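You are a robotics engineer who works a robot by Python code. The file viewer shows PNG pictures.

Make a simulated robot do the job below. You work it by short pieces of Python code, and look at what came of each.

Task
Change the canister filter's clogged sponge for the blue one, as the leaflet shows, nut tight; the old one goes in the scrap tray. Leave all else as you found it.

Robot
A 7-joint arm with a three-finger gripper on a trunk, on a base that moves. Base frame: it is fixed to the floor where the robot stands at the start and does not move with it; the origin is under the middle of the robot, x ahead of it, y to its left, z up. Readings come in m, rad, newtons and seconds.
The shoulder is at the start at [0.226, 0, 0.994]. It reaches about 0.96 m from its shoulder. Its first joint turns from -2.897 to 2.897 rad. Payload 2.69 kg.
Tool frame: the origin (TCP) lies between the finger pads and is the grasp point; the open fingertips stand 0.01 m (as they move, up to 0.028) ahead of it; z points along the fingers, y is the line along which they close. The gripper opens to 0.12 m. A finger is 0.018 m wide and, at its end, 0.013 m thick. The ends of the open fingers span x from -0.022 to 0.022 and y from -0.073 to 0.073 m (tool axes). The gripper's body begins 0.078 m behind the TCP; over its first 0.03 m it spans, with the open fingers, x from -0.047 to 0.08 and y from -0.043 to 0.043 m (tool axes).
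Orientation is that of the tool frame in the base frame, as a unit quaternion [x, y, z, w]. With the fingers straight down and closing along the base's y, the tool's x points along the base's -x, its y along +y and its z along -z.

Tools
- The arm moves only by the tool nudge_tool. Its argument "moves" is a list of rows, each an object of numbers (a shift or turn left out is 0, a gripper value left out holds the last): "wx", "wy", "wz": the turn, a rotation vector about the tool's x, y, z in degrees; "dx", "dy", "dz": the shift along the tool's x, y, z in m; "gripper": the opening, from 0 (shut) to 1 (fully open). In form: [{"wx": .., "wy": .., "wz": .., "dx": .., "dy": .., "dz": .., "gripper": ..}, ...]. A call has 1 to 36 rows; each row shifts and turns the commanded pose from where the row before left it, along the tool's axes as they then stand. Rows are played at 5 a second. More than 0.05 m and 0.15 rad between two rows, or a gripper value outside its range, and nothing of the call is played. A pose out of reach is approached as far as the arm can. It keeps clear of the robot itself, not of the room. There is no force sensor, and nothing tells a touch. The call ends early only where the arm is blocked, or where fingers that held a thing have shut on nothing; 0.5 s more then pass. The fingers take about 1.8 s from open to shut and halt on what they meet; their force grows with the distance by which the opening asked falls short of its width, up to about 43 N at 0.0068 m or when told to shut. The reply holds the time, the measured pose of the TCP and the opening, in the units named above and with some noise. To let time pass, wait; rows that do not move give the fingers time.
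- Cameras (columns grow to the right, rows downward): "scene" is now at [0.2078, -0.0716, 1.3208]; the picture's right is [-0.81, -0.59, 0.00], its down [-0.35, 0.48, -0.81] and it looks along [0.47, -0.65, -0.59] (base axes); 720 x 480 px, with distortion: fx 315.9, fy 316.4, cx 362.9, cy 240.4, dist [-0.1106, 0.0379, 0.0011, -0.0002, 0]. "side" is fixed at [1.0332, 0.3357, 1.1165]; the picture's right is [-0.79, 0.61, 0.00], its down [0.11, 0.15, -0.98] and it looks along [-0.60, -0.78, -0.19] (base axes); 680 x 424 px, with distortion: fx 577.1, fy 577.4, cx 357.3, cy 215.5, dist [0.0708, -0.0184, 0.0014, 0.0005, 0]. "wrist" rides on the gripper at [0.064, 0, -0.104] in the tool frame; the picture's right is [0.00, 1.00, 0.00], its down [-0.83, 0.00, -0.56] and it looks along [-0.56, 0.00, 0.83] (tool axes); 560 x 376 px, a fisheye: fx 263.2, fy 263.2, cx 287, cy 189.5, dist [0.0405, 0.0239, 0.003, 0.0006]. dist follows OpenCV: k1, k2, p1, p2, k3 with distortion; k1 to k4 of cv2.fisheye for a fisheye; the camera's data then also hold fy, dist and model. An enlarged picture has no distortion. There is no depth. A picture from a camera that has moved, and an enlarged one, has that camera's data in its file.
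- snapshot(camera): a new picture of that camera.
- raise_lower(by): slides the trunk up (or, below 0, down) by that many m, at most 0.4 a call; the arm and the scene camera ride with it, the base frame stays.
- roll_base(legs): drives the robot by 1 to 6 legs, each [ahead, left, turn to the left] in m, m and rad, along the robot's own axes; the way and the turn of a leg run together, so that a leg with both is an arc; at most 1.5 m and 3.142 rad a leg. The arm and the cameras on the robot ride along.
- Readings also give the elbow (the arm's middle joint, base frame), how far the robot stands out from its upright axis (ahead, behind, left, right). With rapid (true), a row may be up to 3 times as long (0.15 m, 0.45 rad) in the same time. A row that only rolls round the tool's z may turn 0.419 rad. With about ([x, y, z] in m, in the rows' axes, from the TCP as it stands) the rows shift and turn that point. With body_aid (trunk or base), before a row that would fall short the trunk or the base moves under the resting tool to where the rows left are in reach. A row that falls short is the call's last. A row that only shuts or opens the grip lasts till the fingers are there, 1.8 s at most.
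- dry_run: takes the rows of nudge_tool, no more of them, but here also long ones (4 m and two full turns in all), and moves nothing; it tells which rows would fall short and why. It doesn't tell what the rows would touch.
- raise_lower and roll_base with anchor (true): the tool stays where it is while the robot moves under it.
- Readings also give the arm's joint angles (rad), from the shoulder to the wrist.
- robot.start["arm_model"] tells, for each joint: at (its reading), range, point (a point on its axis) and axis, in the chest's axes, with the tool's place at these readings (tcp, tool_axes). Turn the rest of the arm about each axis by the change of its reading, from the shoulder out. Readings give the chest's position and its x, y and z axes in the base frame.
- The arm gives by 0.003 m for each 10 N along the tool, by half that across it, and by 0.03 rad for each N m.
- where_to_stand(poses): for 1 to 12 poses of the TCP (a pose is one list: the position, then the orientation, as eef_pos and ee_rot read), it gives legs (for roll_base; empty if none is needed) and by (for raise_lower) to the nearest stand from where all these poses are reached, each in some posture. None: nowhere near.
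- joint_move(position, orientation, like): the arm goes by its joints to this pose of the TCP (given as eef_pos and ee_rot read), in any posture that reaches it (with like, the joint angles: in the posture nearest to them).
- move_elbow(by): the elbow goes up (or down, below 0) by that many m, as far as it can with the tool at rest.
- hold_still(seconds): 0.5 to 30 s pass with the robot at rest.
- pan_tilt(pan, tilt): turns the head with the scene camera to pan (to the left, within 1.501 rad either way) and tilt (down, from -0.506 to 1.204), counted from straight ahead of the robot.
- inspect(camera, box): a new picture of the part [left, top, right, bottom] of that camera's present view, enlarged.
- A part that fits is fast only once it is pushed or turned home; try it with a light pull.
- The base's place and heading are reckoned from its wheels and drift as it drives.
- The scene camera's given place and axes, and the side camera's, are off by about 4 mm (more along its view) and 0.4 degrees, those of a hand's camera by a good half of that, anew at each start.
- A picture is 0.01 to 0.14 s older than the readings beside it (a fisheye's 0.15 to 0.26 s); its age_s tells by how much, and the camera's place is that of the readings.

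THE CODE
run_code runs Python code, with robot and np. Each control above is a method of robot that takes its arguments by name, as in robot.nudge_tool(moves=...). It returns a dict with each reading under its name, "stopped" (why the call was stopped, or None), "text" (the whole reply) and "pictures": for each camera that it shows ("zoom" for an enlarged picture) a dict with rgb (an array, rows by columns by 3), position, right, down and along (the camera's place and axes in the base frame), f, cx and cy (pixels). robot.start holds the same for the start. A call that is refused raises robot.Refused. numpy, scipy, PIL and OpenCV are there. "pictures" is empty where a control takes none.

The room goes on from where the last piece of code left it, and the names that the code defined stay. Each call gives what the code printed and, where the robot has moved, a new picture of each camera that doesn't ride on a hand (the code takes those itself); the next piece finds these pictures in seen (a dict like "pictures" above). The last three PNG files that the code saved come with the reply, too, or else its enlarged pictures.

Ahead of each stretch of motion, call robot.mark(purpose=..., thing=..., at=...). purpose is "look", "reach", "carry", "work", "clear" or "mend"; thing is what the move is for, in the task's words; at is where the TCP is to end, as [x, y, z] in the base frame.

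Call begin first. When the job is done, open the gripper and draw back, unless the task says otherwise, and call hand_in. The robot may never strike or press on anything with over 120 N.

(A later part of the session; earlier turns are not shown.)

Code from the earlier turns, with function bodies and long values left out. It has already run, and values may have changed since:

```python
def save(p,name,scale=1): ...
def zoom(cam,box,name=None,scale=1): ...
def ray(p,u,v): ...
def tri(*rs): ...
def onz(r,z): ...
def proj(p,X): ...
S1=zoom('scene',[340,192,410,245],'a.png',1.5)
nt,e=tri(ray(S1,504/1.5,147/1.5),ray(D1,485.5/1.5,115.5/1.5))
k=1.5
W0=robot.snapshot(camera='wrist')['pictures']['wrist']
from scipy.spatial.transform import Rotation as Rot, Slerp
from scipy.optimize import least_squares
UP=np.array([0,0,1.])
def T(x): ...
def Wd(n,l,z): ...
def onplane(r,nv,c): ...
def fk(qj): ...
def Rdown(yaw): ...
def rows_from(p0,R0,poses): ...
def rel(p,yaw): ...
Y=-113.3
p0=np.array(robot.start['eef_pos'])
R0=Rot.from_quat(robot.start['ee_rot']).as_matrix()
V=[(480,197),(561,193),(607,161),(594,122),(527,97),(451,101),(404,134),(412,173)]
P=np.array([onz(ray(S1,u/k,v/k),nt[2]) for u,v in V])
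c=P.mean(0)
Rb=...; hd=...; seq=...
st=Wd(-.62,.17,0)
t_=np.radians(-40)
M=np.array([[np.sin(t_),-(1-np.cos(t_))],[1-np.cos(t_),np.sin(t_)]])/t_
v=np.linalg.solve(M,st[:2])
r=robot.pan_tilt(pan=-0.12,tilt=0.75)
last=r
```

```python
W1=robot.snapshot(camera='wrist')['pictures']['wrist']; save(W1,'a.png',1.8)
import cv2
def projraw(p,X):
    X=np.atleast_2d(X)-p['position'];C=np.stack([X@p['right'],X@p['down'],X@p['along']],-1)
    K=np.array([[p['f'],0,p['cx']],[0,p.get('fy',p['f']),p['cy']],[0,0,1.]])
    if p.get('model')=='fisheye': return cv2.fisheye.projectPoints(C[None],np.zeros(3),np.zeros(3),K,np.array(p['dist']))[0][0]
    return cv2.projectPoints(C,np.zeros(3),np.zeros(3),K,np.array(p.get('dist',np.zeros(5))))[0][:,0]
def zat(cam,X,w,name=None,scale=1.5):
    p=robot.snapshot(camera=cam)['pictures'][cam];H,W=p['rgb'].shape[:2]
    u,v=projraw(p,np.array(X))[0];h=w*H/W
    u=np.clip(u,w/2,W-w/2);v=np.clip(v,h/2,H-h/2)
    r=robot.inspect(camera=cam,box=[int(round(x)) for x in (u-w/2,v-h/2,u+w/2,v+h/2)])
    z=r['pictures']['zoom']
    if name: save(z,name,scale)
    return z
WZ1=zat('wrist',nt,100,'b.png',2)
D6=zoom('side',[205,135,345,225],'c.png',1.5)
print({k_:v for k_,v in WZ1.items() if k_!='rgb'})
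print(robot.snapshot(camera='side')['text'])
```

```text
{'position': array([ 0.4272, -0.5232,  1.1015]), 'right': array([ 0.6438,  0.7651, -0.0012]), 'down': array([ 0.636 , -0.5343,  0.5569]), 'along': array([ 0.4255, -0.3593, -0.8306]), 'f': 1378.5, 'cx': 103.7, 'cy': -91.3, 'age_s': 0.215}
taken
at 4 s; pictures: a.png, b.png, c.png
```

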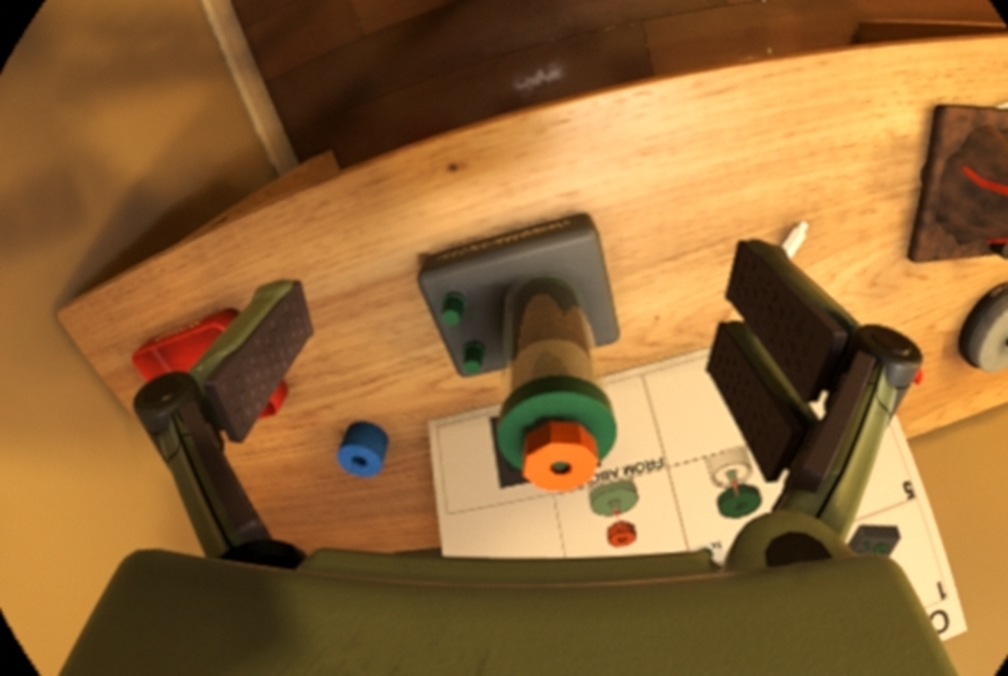

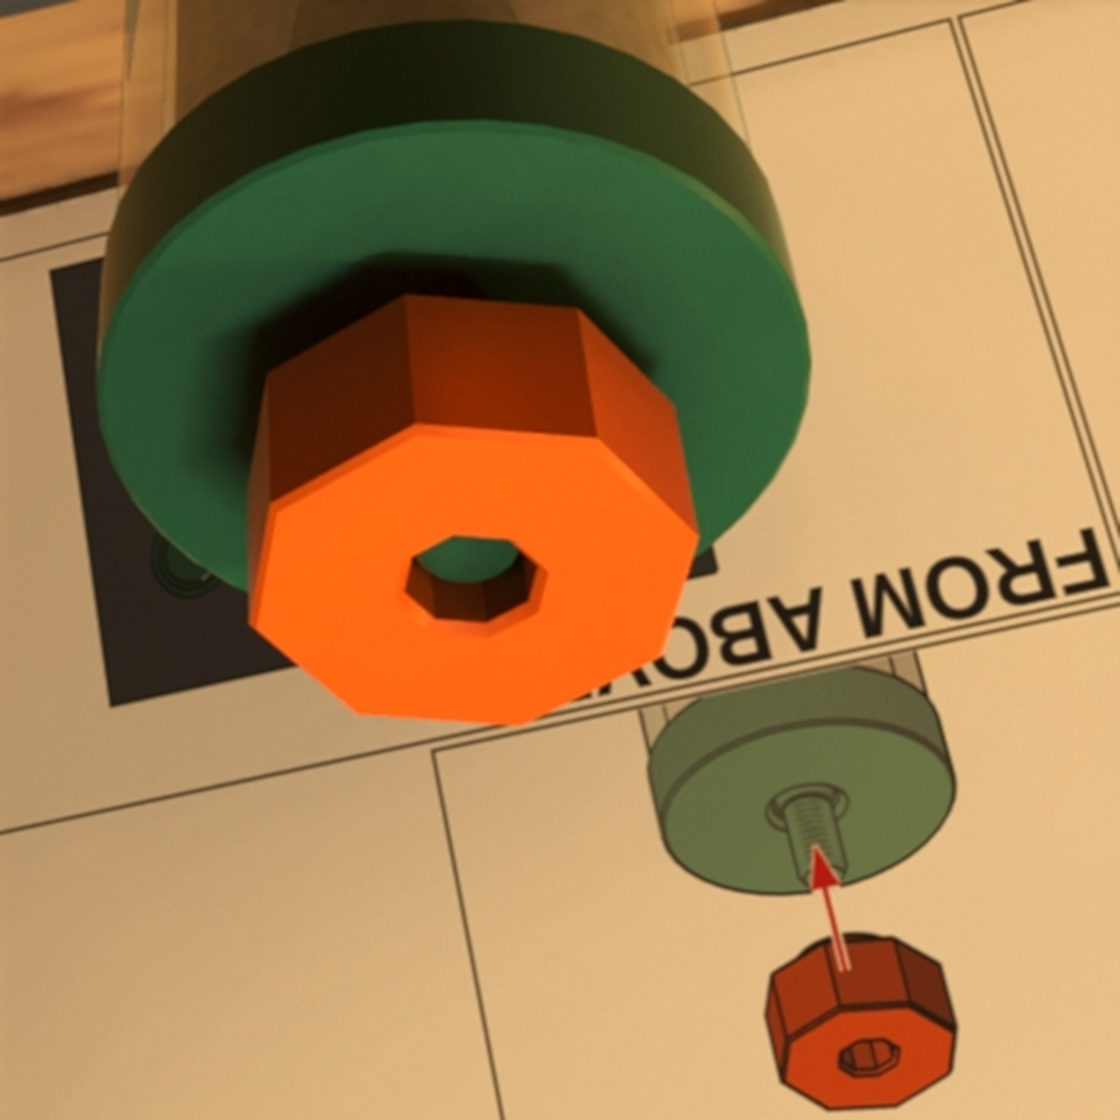

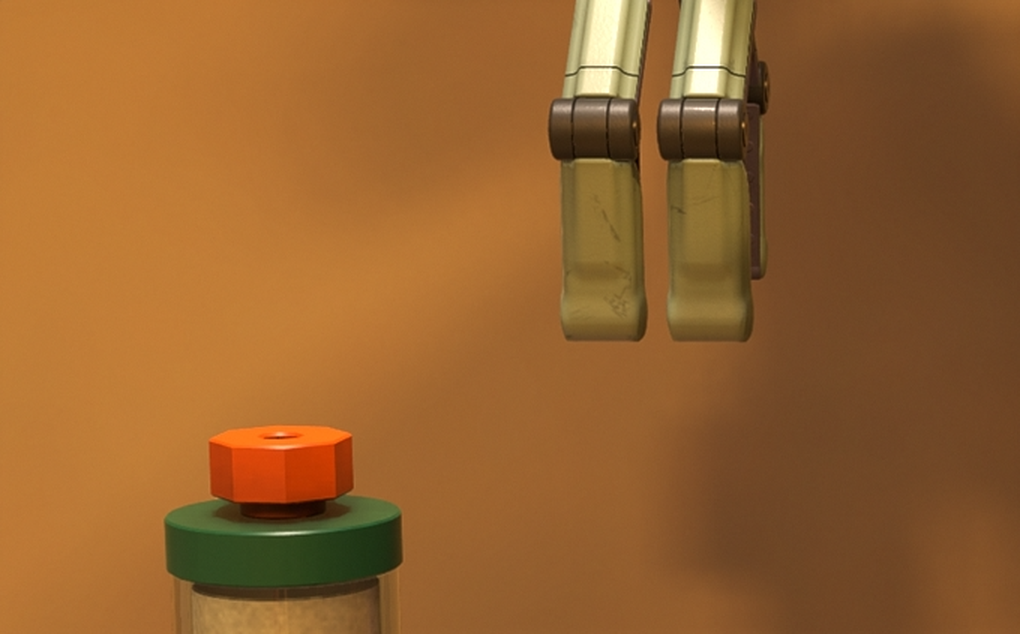

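```python
ps=[robot.snapshot(camera='wrist') for i in range(8)]
print(ps[0].keys())
for r in ps: p=r['pictures']['wrist'];print(p['position'],p['right'],p['along'])
V=[(415,423),(598,436),(699,537),(663,657),(522,725),(358,712),(250,624),(271,505)]
print(WZ1['rgb'].shape)
for z in (0.952,0.956,0.960):
    P=np.array([onz(ray(WZ1,u/2,v/2),z) for u,v in V]);c=P.mean(0);print(c)
    print(np.linalg.norm(P-c,axis=1).round(4),(np.degrees(np.arctan2(*(P-c)[:,1::-1].T))%45).round(1))
```

```text
dict_keys(['stopped', 'text', 'taken', 'pictures'])
[ 0.4272 -0.5232  1.1015] [ 0.6438  0.7651 -0.0012] [ 0.4255 -0.3593 -0.8306]
[ 0.4272 -0.5232  1.1015] [ 0.6438  0.7651 -0.0012] [ 0.4255 -0.3593 -0.8306]
[ 0.4272 -0.5232  1.1015] [ 0.6438  0.7651 -0.0012] [ 0.4255 -0.3593 -0.8306]
[ 0.4272 -0.5232  1.1015] [ 0.6438  0.7651 -0.0012] [ 0.4255 -0.3593 -0.8306]
[ 0.4272 -0.5232  1.1015] [ 0.6438  0.7651 -0.0012] [ 0.4255 -0.3593 -0.8306]
[ 0.4272 -0.5232  1.1015] [ 0.6438  0.7651 -0.0012] [ 0.4255 -0.3593 -0.8306]
[ 0.4272 -0.5232  1.1015] [ 0.6438  0.7651 -0.0012] [ 0.4255 -0.3593 -0.8306]
[ 0.4272 -0.5232  1.1015] [ 0.6438  0.7651 -0.0012] [ 0.4255 -0.3593 -0.8306]
(560, 560, 3)
[ 0.57381236 -0.61910262  0.952     ]
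[0.0187 0.0187 0.0184 0.0186 0.0186 0.0183 0.0185 0.0184] [21.4 21.8 21.2 20.3 21.1 21.8 21.2 21.4]
[ 0.56988962 -0.61653666  0.956     ]
[0.0182 0.0182 0.0179 0.0181 0.0181 0.0178 0.018  0.0179] [21.4 21.8 21.2 20.3 21.1 21.8 21.2 21.4]
[ 0.56596688 -0.6139707   0.96      ]
[0.0177 0.0177 0.0175 0.0176 0.0176 0.0173 0.0175 0.0174] [21.4 21.8 21.2 20.3 21.1 21.8 21.2 21.4]
at 4 s; pictures: none, as the robot has not moved
```

```python
FL=zoom('wrist',[95,150,195,250],'a.png',2)
FR=zoom('wrist',[370,125,470,225],'b.png',2)
for p in (FL,FR): print(p['f'],p['cx'],p['cy'],p['rgb'].shape)
```

```text
1092.5 956.2 226.5 (560, 560, 3)
1124.0 -365.4 354.3 (560, 560, 3)
at 4 s; pictures: a.png, b.png
```

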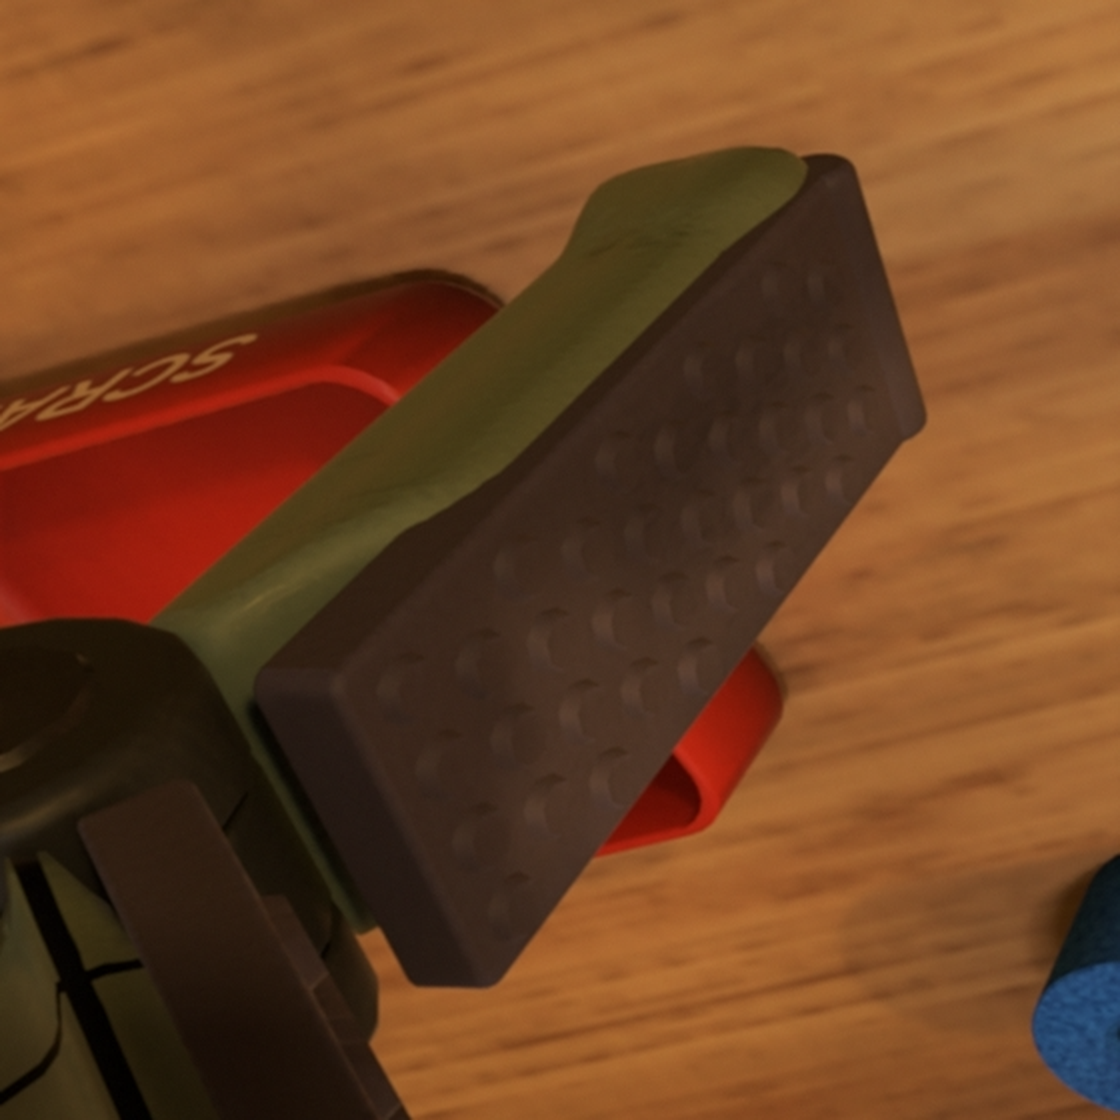

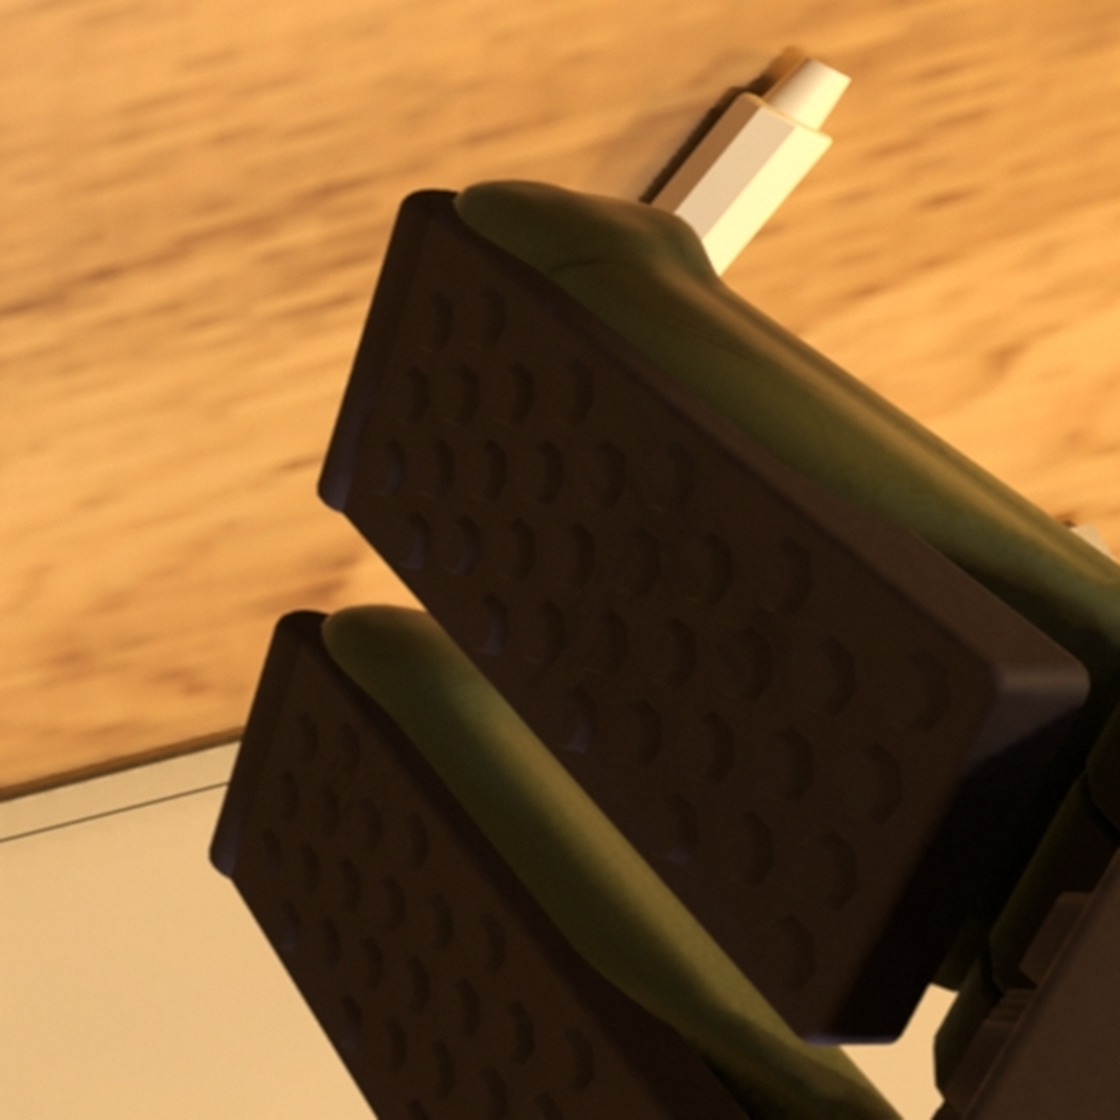

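```python
a_=np.arctan2(0.5575,0.8302)
CAM0=dict(position=np.array([0.064,0,-0.104]),right=np.array([0,1.,0]),down=np.array([-np.cos(a_),0,-np.sin(a_)]),along=np.array([-np.sin(a_),0,np.cos(a_)]))
CAM=dict(CAM0)
def intool(p,C=None): 
    d=dict(p);d.update(C or CAM);return d
def ony(r,y):
    o,d=r;return o+d*(y-o[1])/d[1]
for u,v in [(852,160),(927,425),(338,682),(497,985)]: print(ony(ray(intool(FL),u/2-.25,v/2-.25),-0.0599).round(4))
for u,v in [(402,198),(317,497),(278,618),(208,862),(1000,672),(808,1042)]: print(ony(ray(intool(FR),u/2-.25,v/2-.25),0.0599).round(4))
def meas(r): return np.array(r['eef_pos']),Rot.from_quat(r['ee_rot']).as_matrix()
def fkw(r):
    p,R,_=fk(np.array(r['joint angles']));C=np.array(r['chest axes']).T
    return np.array(r['chest position'])+C@p,C@R
def yawof(R): return np.degrees(np.arctan2(R[1,0],R[0,0]))
print(meas(last)[0],fkw(last)[0],yawof(meas(last)[1]),yawof(fkw(last)[1]))
for r_,W in((robot.start,W0),(last,W1)):
    p,R=fkw(r_);print(R.T@(W['position']-p),R.T@W['right'],R.T@W['along'])
p0,R0=meas(last)
H=np.array([0.570,-0.616,0.995])
for y0 in (88.8,133.8):
    seq=[(H,Rdown(y0))]+[(H-0.03*UP,Rdown(y0+a)) for a in (0,90,180,270,315,330,360)]
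    print(y0,robot.dry_run(moves=rows_from(p0,R0,seq))['text'])
```

```text
[ 0.009  -0.0599  0.0077]
[-0.0086 -0.0599  0.0072]
[ 0.0105 -0.0599 -0.0399]
[-0.0062 -0.0599 -0.0398]
[0.0201 0.0599 0.0098]
[0.0024 0.0599 0.0095]
[-0.006   0.0599  0.0099]
[-0.0241  0.0599  0.0097]
[ 0.0217  0.0599 -0.0387]
[ 0.0044  0.0599 -0.0386]
[ 0.4769 -0.5656  0.9982] [ 0.47666508 -0.56381518  0.99779608] 139.505034206307 139.6424233541461
[ 6.37065933e-02  1.99894225e-05 -1.01526071e-01] [ 3.57280070e-03  1.00000102e+00 -6.51203063e-04] [-0.55751256  0.00255708  0.83019209]
[ 0.06395737 -0.00114931 -0.1037254 ] [4.85818758e-03 9.99909036e-01 5.48410885e-04] [-0.5566127   0.00228192  0.83079196]
88.8 would fall short: row 8 (row 8: joint 2, 7 at its end (1 is at the shoulder); short by 0.001 m and 0.052 rad; another posture of the arm reaches the last pose; with body_aid the robot looks for a place from which the rows are in reach)
133.8 would fall short: row 6, 7, 8 (row 6: joint 2, 7 at its end (1 is at the shoulder); short by 0.001 m and 0.052 rad; another posture of the arm reaches the last pose; with body_aid the robot looks for a place from which the rows are in reach)
at 4 s; pictures: scene, side
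```

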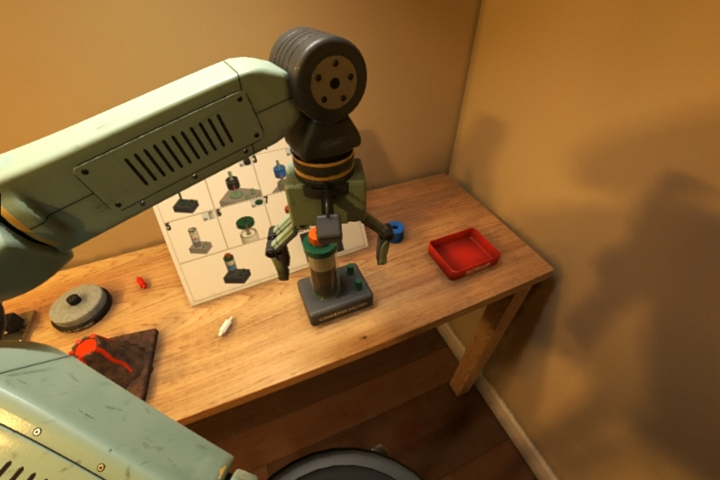

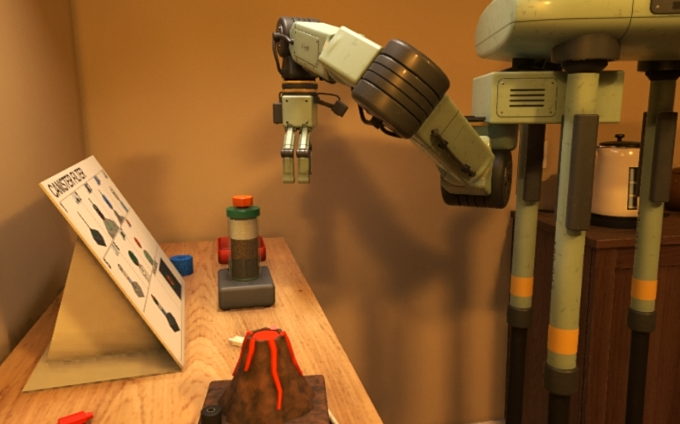

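```python
def camfrom(x):
    Rm=Rot.from_rotvec(x[3:6]).as_matrix()
    return dict(position=CAM0['position']+x[:3],right=Rm@CAM0['right'],down=Rm@CAM0['down'],along=Rm@CAM0['along'])
def padres(x):
    C=camfrom(x);a,b,zr,zt_=x[6:10];w=0.0599;res=[]
    for (u,v),X in zip([(852,160),(927,425),(338,682),(497,985)],[(a,-w,zt_),(-a,-w,zt_),(b,-w,zr),(-b,-w,zr)]): res+=list(proj(intool(FL,C),np.array(X))[0]-[u/2-.25,v/2-.25])
    for (u,v),X in zip([(402,198),(317,497),(278,618),(208,862),(1000,672),(808,1042)],[(.013+a,w,zt_),(.013-a,w,zt_),(-.013+a,w,zt_),(-.013-a,w,zt_),(.013+b,w,zr),(.013-b,w,zr)]): res+=list(proj(intool(FR,C),np.array(X))[0]-[u/2-.25,v/2-.25])
    return np.r_[np.array(res)/1.5,x[:3]/0.002,x[3:6]/0.004,(zt_-0.009)/0.001]
s=least_squares(padres,np.r_[np.zeros(6),0.0088,0.0085,-0.039,0.009],x_scale=0.001);print(s.x.round(4),s.fun.round(1));XC=s.x;CAM=camfrom(XC)
CP=np.array([0.4765,-0.5647,0.998]);CY=139.65;CG=0.12;LOG=[]
def play(poses,show=True):
    """poses: (p,yaw,width or None)"""
    global CP,CY,CG,last
    for i in range(0,len(poses),36):
        ch=poses[i:i+36]
        rows=rows_from(CP,Rdown(CY),[(p,Rdown(y),None if g is None else min(1,max(0,g/0.12))) for p,y,g in ch])
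        for row in rows:
            for k_ in row:
                if abs(row[k_])<1e-9: row[k_]=0.0
        r=robot.nudge_tool(moves=rows);last=r
        CP,CY=np.array(ch[-1][0],float),ch[-1][1]
        for c in ch:
            if c[2] is not None: CG=c[2]
        p,R=meas(r);p2,R2=fkw(r)
        LOG.append((CP.copy(),CY,r))
        if show or r['stopped']:
            print('t',r['time'],'cmd',CP.round(4),round(CY,1),'err mm',((p-CP)*1e3).round(1),((p2-CP)*1e3).round(1),'rot deg',np.degrees(Rot.from_matrix(R@Rdown(CY).T).as_rotvec()).round(2),'w',r['gripper_width'],'q',r['joint angles'],'trunk',r['trunk travel left (down, up)'][1],'stopped',r['stopped'])
        if r['stopped']: print(r['text']);raise RuntimeError('stopped')
    return r
def line(p,y=None,g=None,n=None,v=0.03,p0=None,y0=None,g0=None):
    p0=CP if p0 is None else p0;y0=CY if y0 is None else y0;y=y0 if y is None else y;p=np.array(p,float)
    if n is None: n=int(max(2,np.ceil(1.5*np.linalg.norm(p-p0)/v),np.ceil(1.5*abs(y-y0)/8.4)))
    out=[]
    for i in range(1,n+1):
        s=i/n;s=s*s*(3-2*s);out.append((p0+(p-p0)*s,y0+(y-y0)*s,g))
    return out
robot.mark(purpose='reach',thing='nut',at=[0.570,-0.616,0.967])
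r=play(line(H,88.8,0.056))
print(r['pictures'].keys())
WZ2=zat('wrist',[0.570,-0.616,0.96],170,'a.png',2)
D7=zoom('side',[190,160,300,230],'b.png',1.5)
S4=zat('scene',[0.570,-0.616,0.96],120,'c.png')
```

```text
[-0.0024 -0.     -0.0006 -0.0003  0.0241 -0.0088  0.0088  0.0085 -0.0384
  0.0092] [-0.8 -1.9 -1.6 -2.4  2.4  0.4 -0.8  3.3  1.6 -2.1  0.9 -1.7  1.4  1.
  1.3  0.2 -3.   0.2 -0.3  1.1 -1.2 -0.  -0.3 -0.1  6.  -2.2  0.2]
t 6.4 cmd [ 0.57  -0.616  0.995] 88.8 err mm [-0.6  0.5  1.4] [-0.4  0.5  0.3] rot deg [-0.24 -0.08 -0.1 ] w 0.0562 q [-0.977, 1.742, 1.058, 1.878, 1.225, 1.988, 3.011] trunk 0.042 stopped None
dict_keys([])
at 6 s; pictures: scene, side, a.png, b.png, c.png
```

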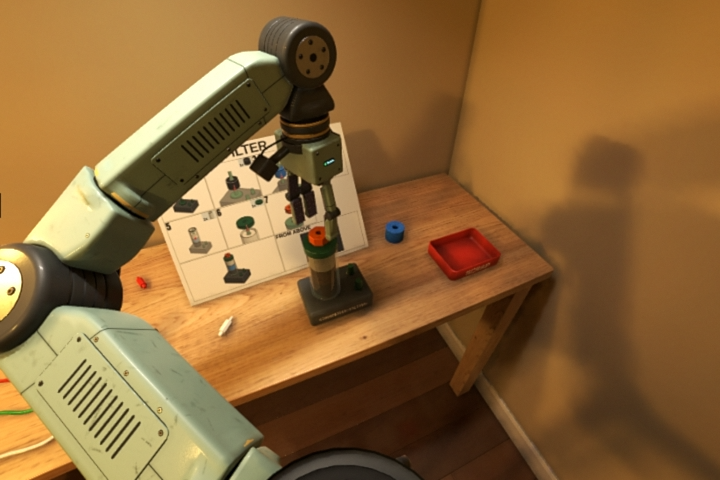

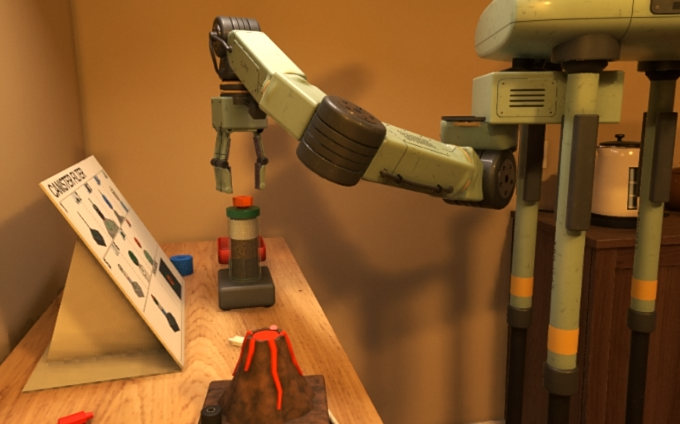

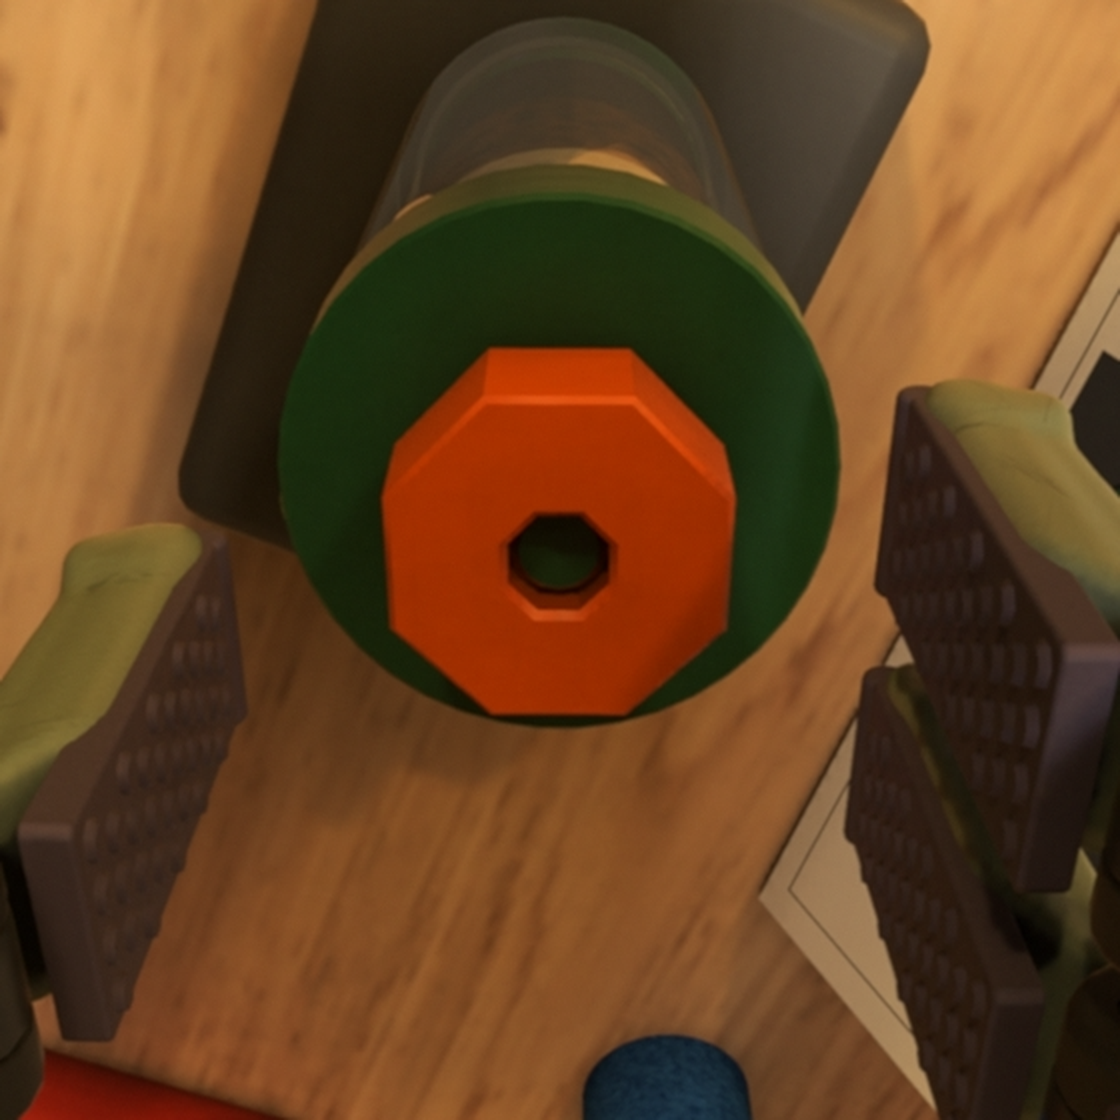

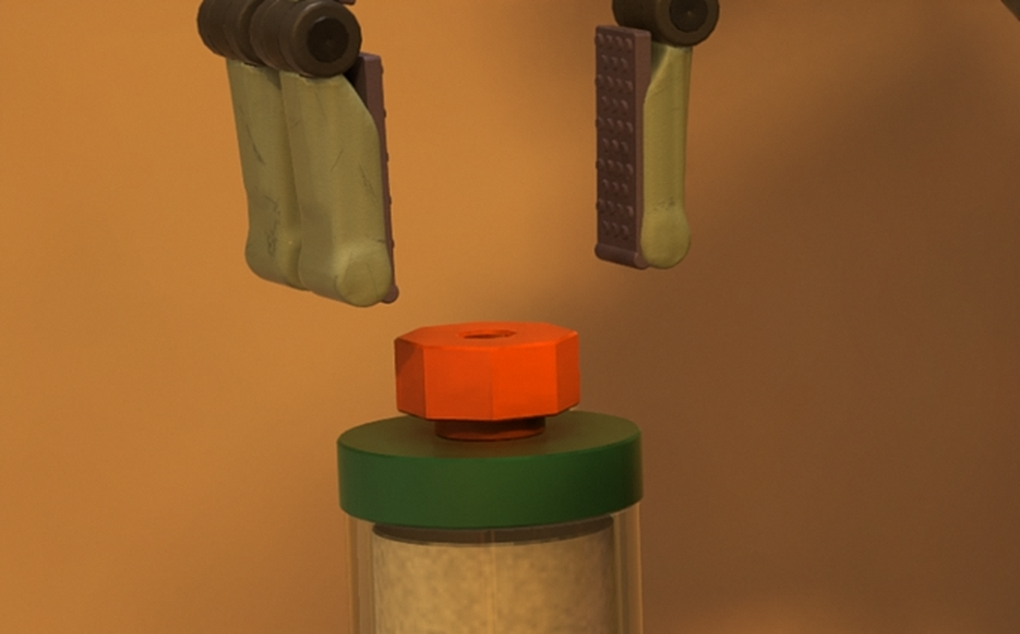

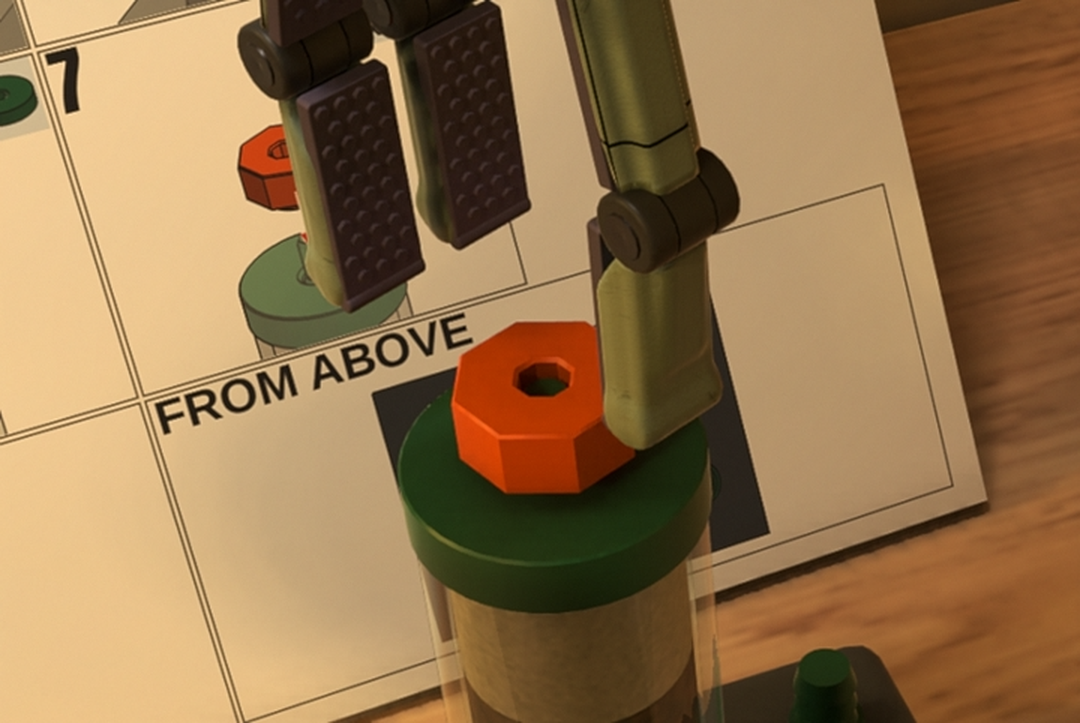

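```python
def pert(p,x):
    Rm=Rot.from_rotvec(x[3:6]).as_matrix();d=dict(p)
    d.update(position=np.array(p['position'])+x[:3],right=Rm@p['right'],down=Rm@p['down'],along=Rm@p['along']);return d
def wcam(p,P,R,C=None):
    C=C or CAM;d=dict(p);d.update(position=P+R@C['position'],right=R@C['right'],down=R@C['down'],along=R@C['along']);return d
def px(uv,s): return (np.array(uv,float)+.5)/s-.5
V1=px([(415,423),(598,436),(699,537),(663,657),(522,725),(358,712),(250,624),(271,505)],2)
V2=px([(485,398),(637,398),(735,497),(728,630),(627,716),(492,715),(390,630),(383,497)],2)
P1=np.array([0.4765,-0.5647,0.998]);P2=H.copy()
def octa(c,r,a0): a=np.radians(a0-45*np.arange(8));return c+r*np.stack([np.cos(a),np.sin(a),0*a],1)
def tips(w,z,a=0.0088): return np.array([(a,-w,z),(-a,-w,z),(.013+a,w,z),(.013-a,w,z),(-.013+a,w,z),(-.013-a,w,z)])
def ba(x):
    C=camfrom(x[:6]);c=x[6:9];rn,a0,dw,z1,z2=x[9:14];e1,e2,es,ed=x[14:20],x[20:26],x[26:32],x[32:38]
    Ra=Rot.from_rotvec(e1[3:]).as_matrix()@Rdown(139.65);Rb_=Rot.from_rotvec(e2[3:]).as_matrix()@Rdown(88.8)
    pa,pb=P1+e1[:3],P2+e2[:3]
    res=[proj(wcam(WZ1,pa,Ra,C),octa(c,rn,156.3+a0*57))-V1,proj(wcam(WZ2,pb,Rb_,C),octa(c,rn,111.3+a0*57))-V2]
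    t1=tips(0.0599+dw,z1);t2=tips(0.0281+dw,z2)
    res+=[proj(intool(FL,C),t1[:2])-px([(852,160),(927,425)],2),proj(intool(FR,C),t1[2:])-px([(402,198),(317,497),(278,618),(208,862)],2)]
    res+=[proj(intool(WZ2,C),t2)-px([(227,538),(247,717),(899,392),(874,588),(863,675),(843,835)],2)]
    tw=pb+t2@Rb_.T
    res+=[proj(pert(D7,ed),np.r_[tw[:3],[c]])-px([(637,268),(595,256),(398,302),(488,334)],1.5)]
    res+=[proj(pert(S4,es),np.r_[tw[2:],[c]])-px([(352,312),(426,270),(460,248),(531,208),(545,377)],1.5)]
    sg=lambda a,b:np.r_[[a]*3,[b]*3]
    return np.r_[np.concatenate(res).ravel()/1.0,x[:6]/sg(.002,.004),e1/sg(.0006,.002),e2/sg(.0006,.002),es/sg(.004,.007),ed/sg(.006,.009),dw/0.001,(z1-0.0095)/0.0007]
x0=np.r_[np.zeros(6),0.57,-0.616,0.956,0.0182,0,0,0.009,0.025,np.zeros(24)]
s=least_squares(ba,x0,x_scale=0.001);np.set_printoptions(suppress=True,linewidth=150)
sd=np.sqrt(np.diag(np.linalg.inv(s.jac.T@s.jac)))
print(s.x.round(4));print(sd.round(4));print(s.fun.round(1))
BA=s.x;CAM=camfrom(BA[:6])
Rb_=Rot.from_rotvec(BA[23:26]).as_matrix()@Rdown(88.8);print('nut in tool',Rb_.T@(BA[6:9]-P2-BA[20:23]))
```

```text
[ 0.0004  0.0006  0.0001  0.0019  0.0057 -0.0048  0.5699 -0.6153  0.956   0.0179  0.0018  0.0002  0.0095  0.0265  0.0005 -0.0001  0.0001 -0.
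  0.0004  0.0004 -0.0006  0.0001 -0.0001 -0.0009  0.0004 -0.0001  0.0034 -0.0014 -0.0029  0.0022 -0.0005 -0.0037 -0.0025 -0.0031  0.004   0.0007
 -0.0025  0.0048]
[0.0003 0.0004 0.0007 0.0025 0.0028 0.0015 0.0005 0.0005 0.0009 0.0001 0.0032 0.0001 0.0007 0.0007 0.0005 0.0005 0.0005 0.0019 0.0019 0.0018 0.0005
 0.0005 0.0005 0.0019 0.0019 0.0018 0.0028 0.0026 0.0029 0.0051 0.0052 0.0048 0.0043 0.0054 0.0047 0.0055 0.0055 0.0044]
[ 0.4  0.5 -0.4  1.1 -0.3 -0.2  0.2 -1.3  0.4 -0.2 -1.   0.4  0.5  0.2  0.2 -0.3 -0.6 -0.9 -0.7 -0.7  0.6  0.9 -0.3  0.5 -0.4  0.4 -0.3  0.7  0.4
 -0.1 -0.1  0.3  0.1  1.9  0.2 -1.4  0.7  0.2 -0.7 -0.9  0.2  1.8 -0.  -1.3 -0.6 -0.6 -0.1 -1.1 -0.2  0.1  0.2  0.5  0.5 -0.6  0.6 -0.  -1.3 -0.8
  0.6  0.4  0.9 -1.3 -0.3  1.7  0.4  0.4  0.4 -0.5  0.7  0.7  0.3 -0.1 -1.7 -0.6  0.2  0.3  0.1  0.5  1.4 -1.2  0.9 -0.1  0.1 -0.   0.2  0.2 -1.
  0.2 -0.1 -0.5  0.2 -0.1  0.9 -0.4 -0.7  0.3 -0.1 -0.5 -0.4 -0.5  0.7  0.1 -0.3  0.5  0.2 -0.1]
nut in tool [0.00066407 0.0005292  0.03898308]
at 6 s; pictures: none, as the robot has not moved
```

```python
ES,ED=BA[26:32],BA[32:38]
AX0=np.array([0.5703,-0.6153,0])
def ax(z): return AX0+z*UP
B0=zoom('side',[160,180,330,320])
def roll(y,step=22):
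    n=int(np.ceil(abs(y-CY)/step))+1;wts=np.ones(n);wts[0]=wts[-1]=.5;s=np.cumsum(wts)/wts.sum()
    return [(CP.copy(),CY+(y-CY)*a,None) for a in s]
robot.mark(purpose='reach',thing='nut',at=ax(0.968).tolist())
play(line(ax(0.968),g=0.046,n=4)+[(ax(0.968),CY,0.0)])
WZ3=zoom('wrist',[205,85,375,255],'a.png',2)
if 0.028<last['gripper_width']<0.036:
    robot.mark(purpose='work',thing='nut',at=ax(0.968).tolist())
    play(roll(CY+25,10))
B1=zoom('side',[160,180,330,320],'b.png',1.5)
WZ4=zoom('wrist',[205,85,375,255],'c.png',2)
```

```text
t 8.4 cmd [ 0.5703 -0.6153  0.968 ] 88.8 err mm [-0.8  0.  -0.5] [-0.4  1.5 -0.7] rot deg [-0.16 -0.16 -0.1 ] w 0.0333 q [-0.995, 1.7, 1.096, 1.929, 1.265, 1.958, 3.005] trunk 0.042 stopped None
t 9.5 cmd [ 0.5703 -0.6153  0.968 ] 113.8 err mm [-1.2  0.  -0.3] [-0.6  1.2 -0.4] rot deg [-0.06 -0.1  -0.23] w 0.0333 q [-1.068, 1.862, 1.204, 1.929, 1.162, 1.792, 2.634] trunk 0.042 stopped None
at 10 s; pictures: scene, side, a.png, b.png, c.png
```

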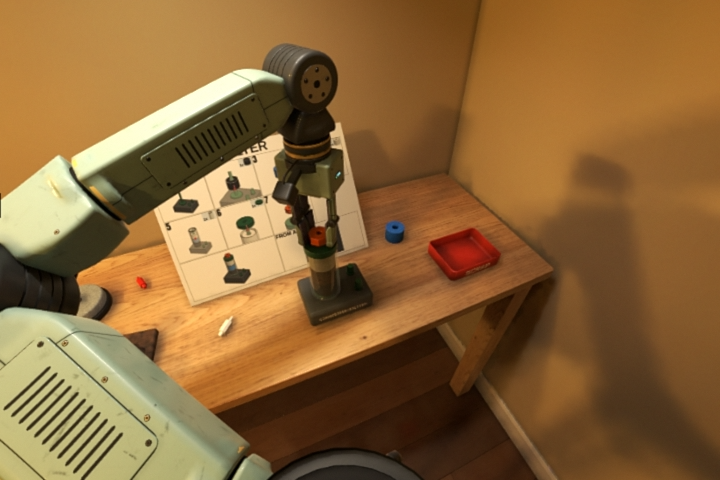

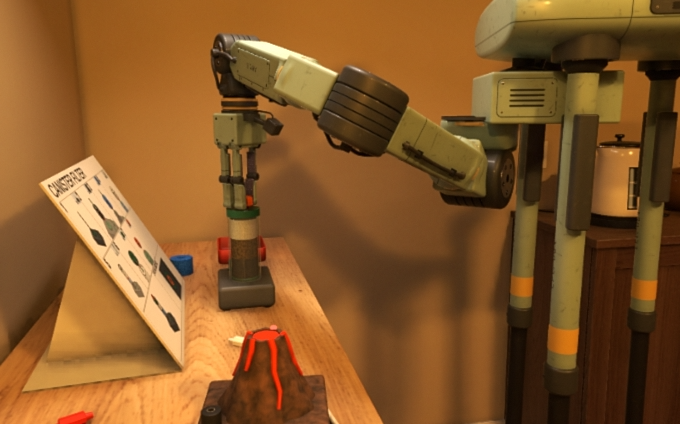

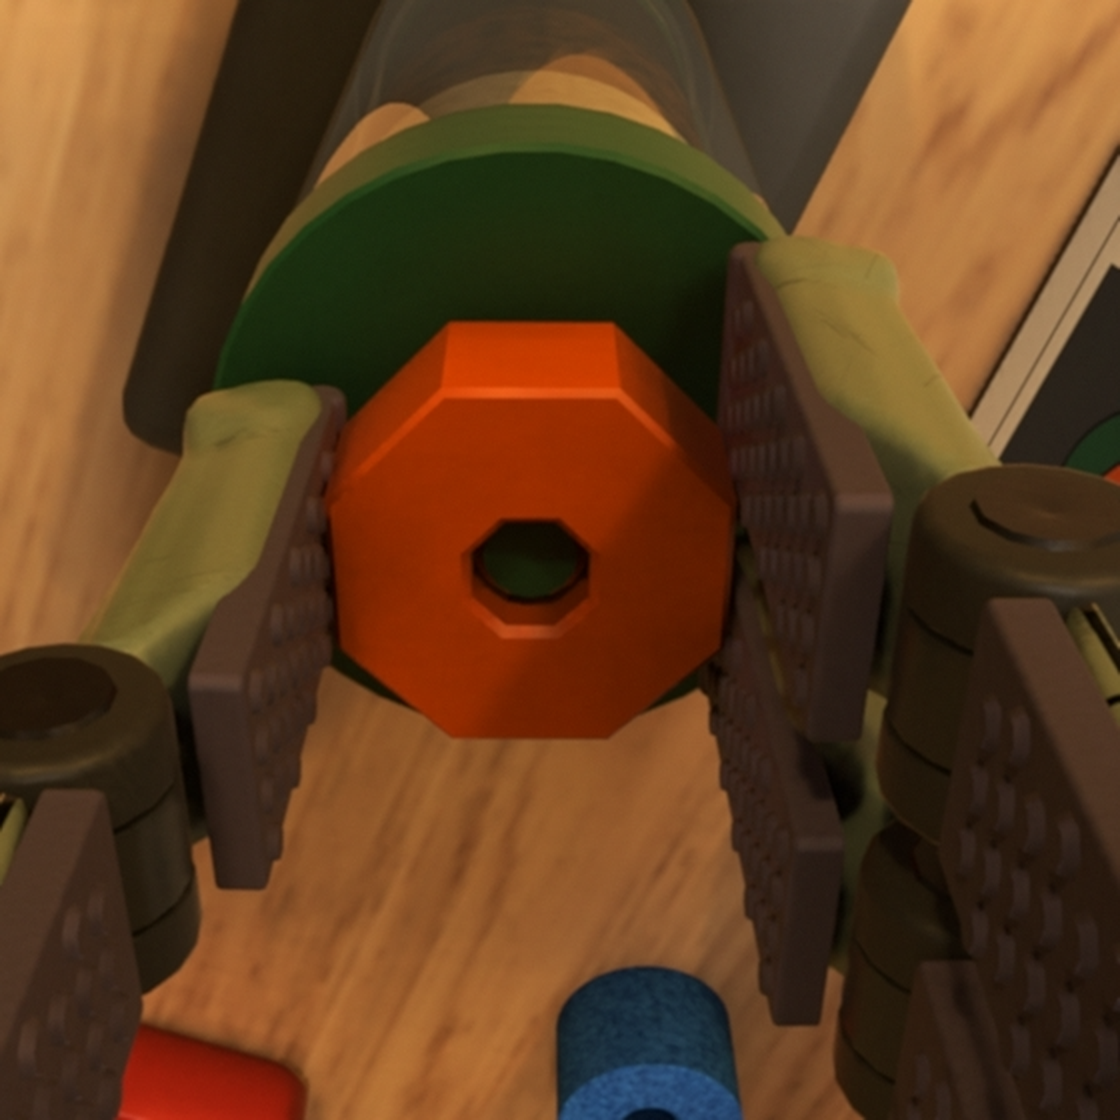

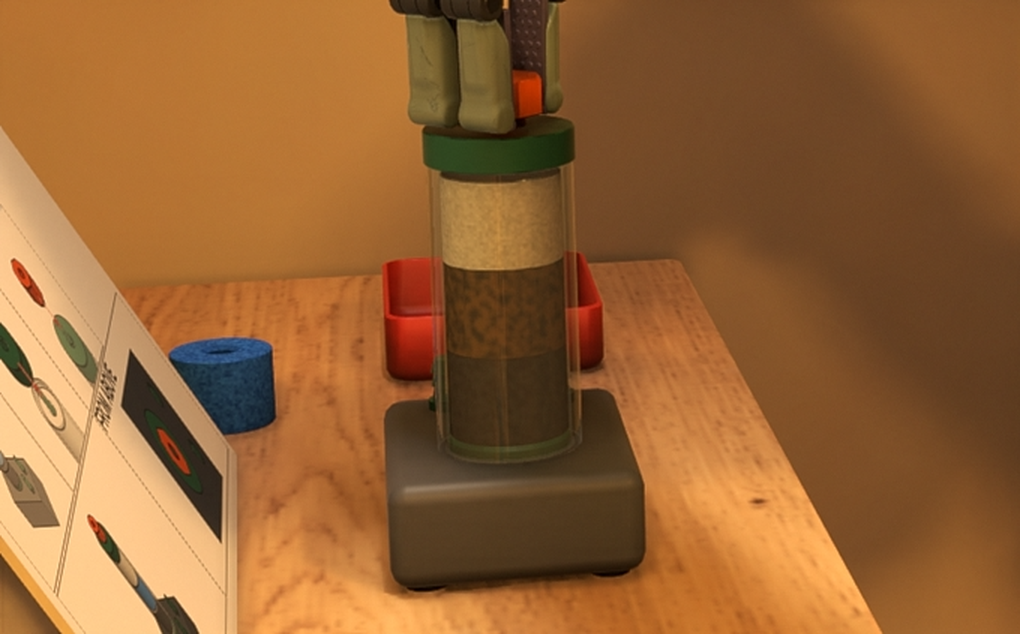

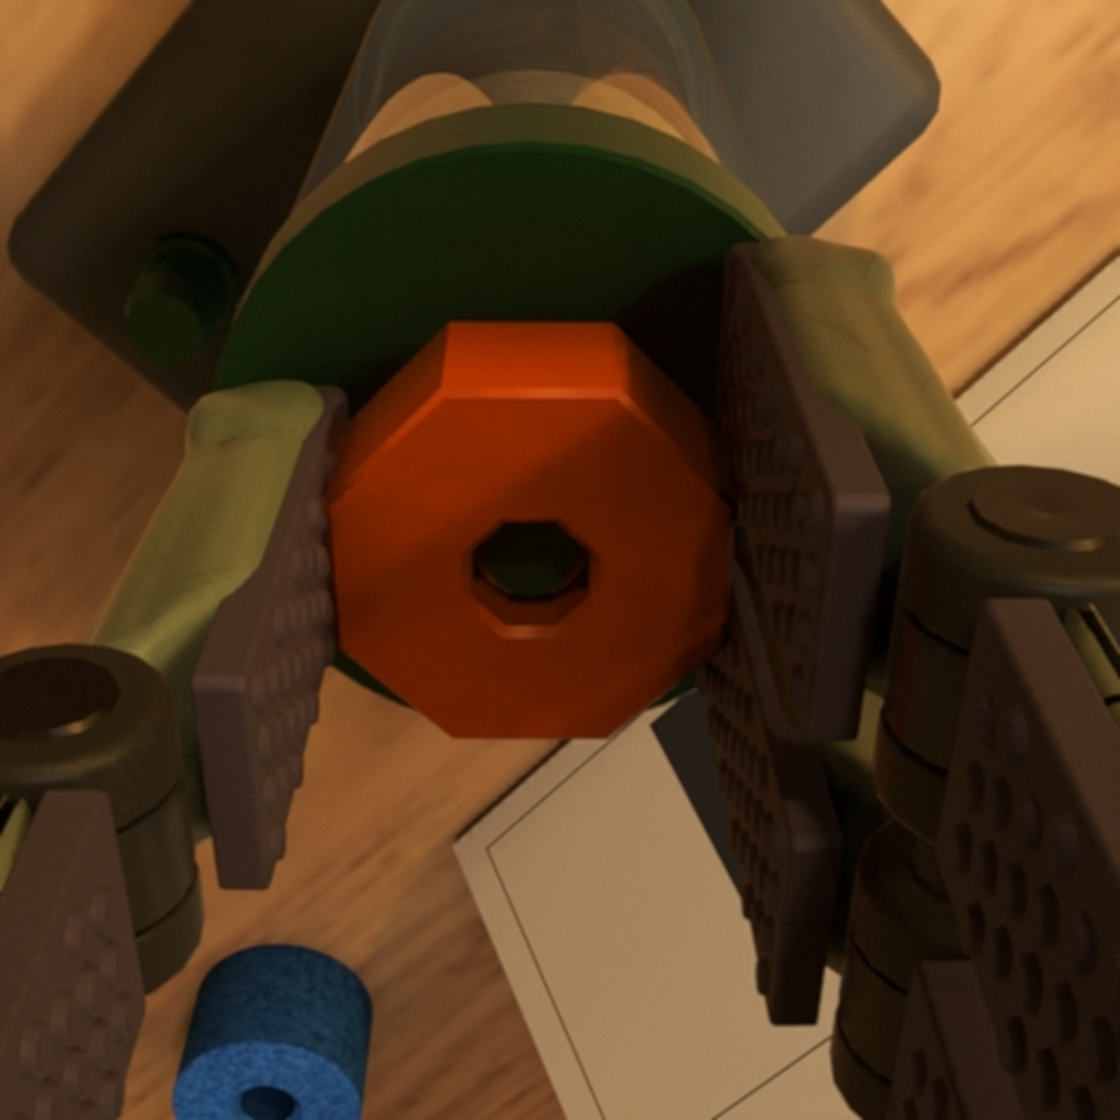

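```python
play(roll(246.7))
D8=zoom('side',[190,160,300,230],'a.png',1.5)
WZ5=zoom('wrist',[205,85,375,255],'b.png',2)
```

```text
t 11.5 cmd [ 0.5703 -0.6153  0.968 ] 246.7 err mm [-0.3 -2.3  0.6] [-0.8 -0.9  0.9] rot deg [ 0.06 -0.1   0.3 ] w 0.0333 q [-1.096, 1.962, 1.265, 1.922, 1.096, 1.703, 0.351] trunk 0.042 stopped None
at 11 s; pictures: scene, side, a.png, b.png
```

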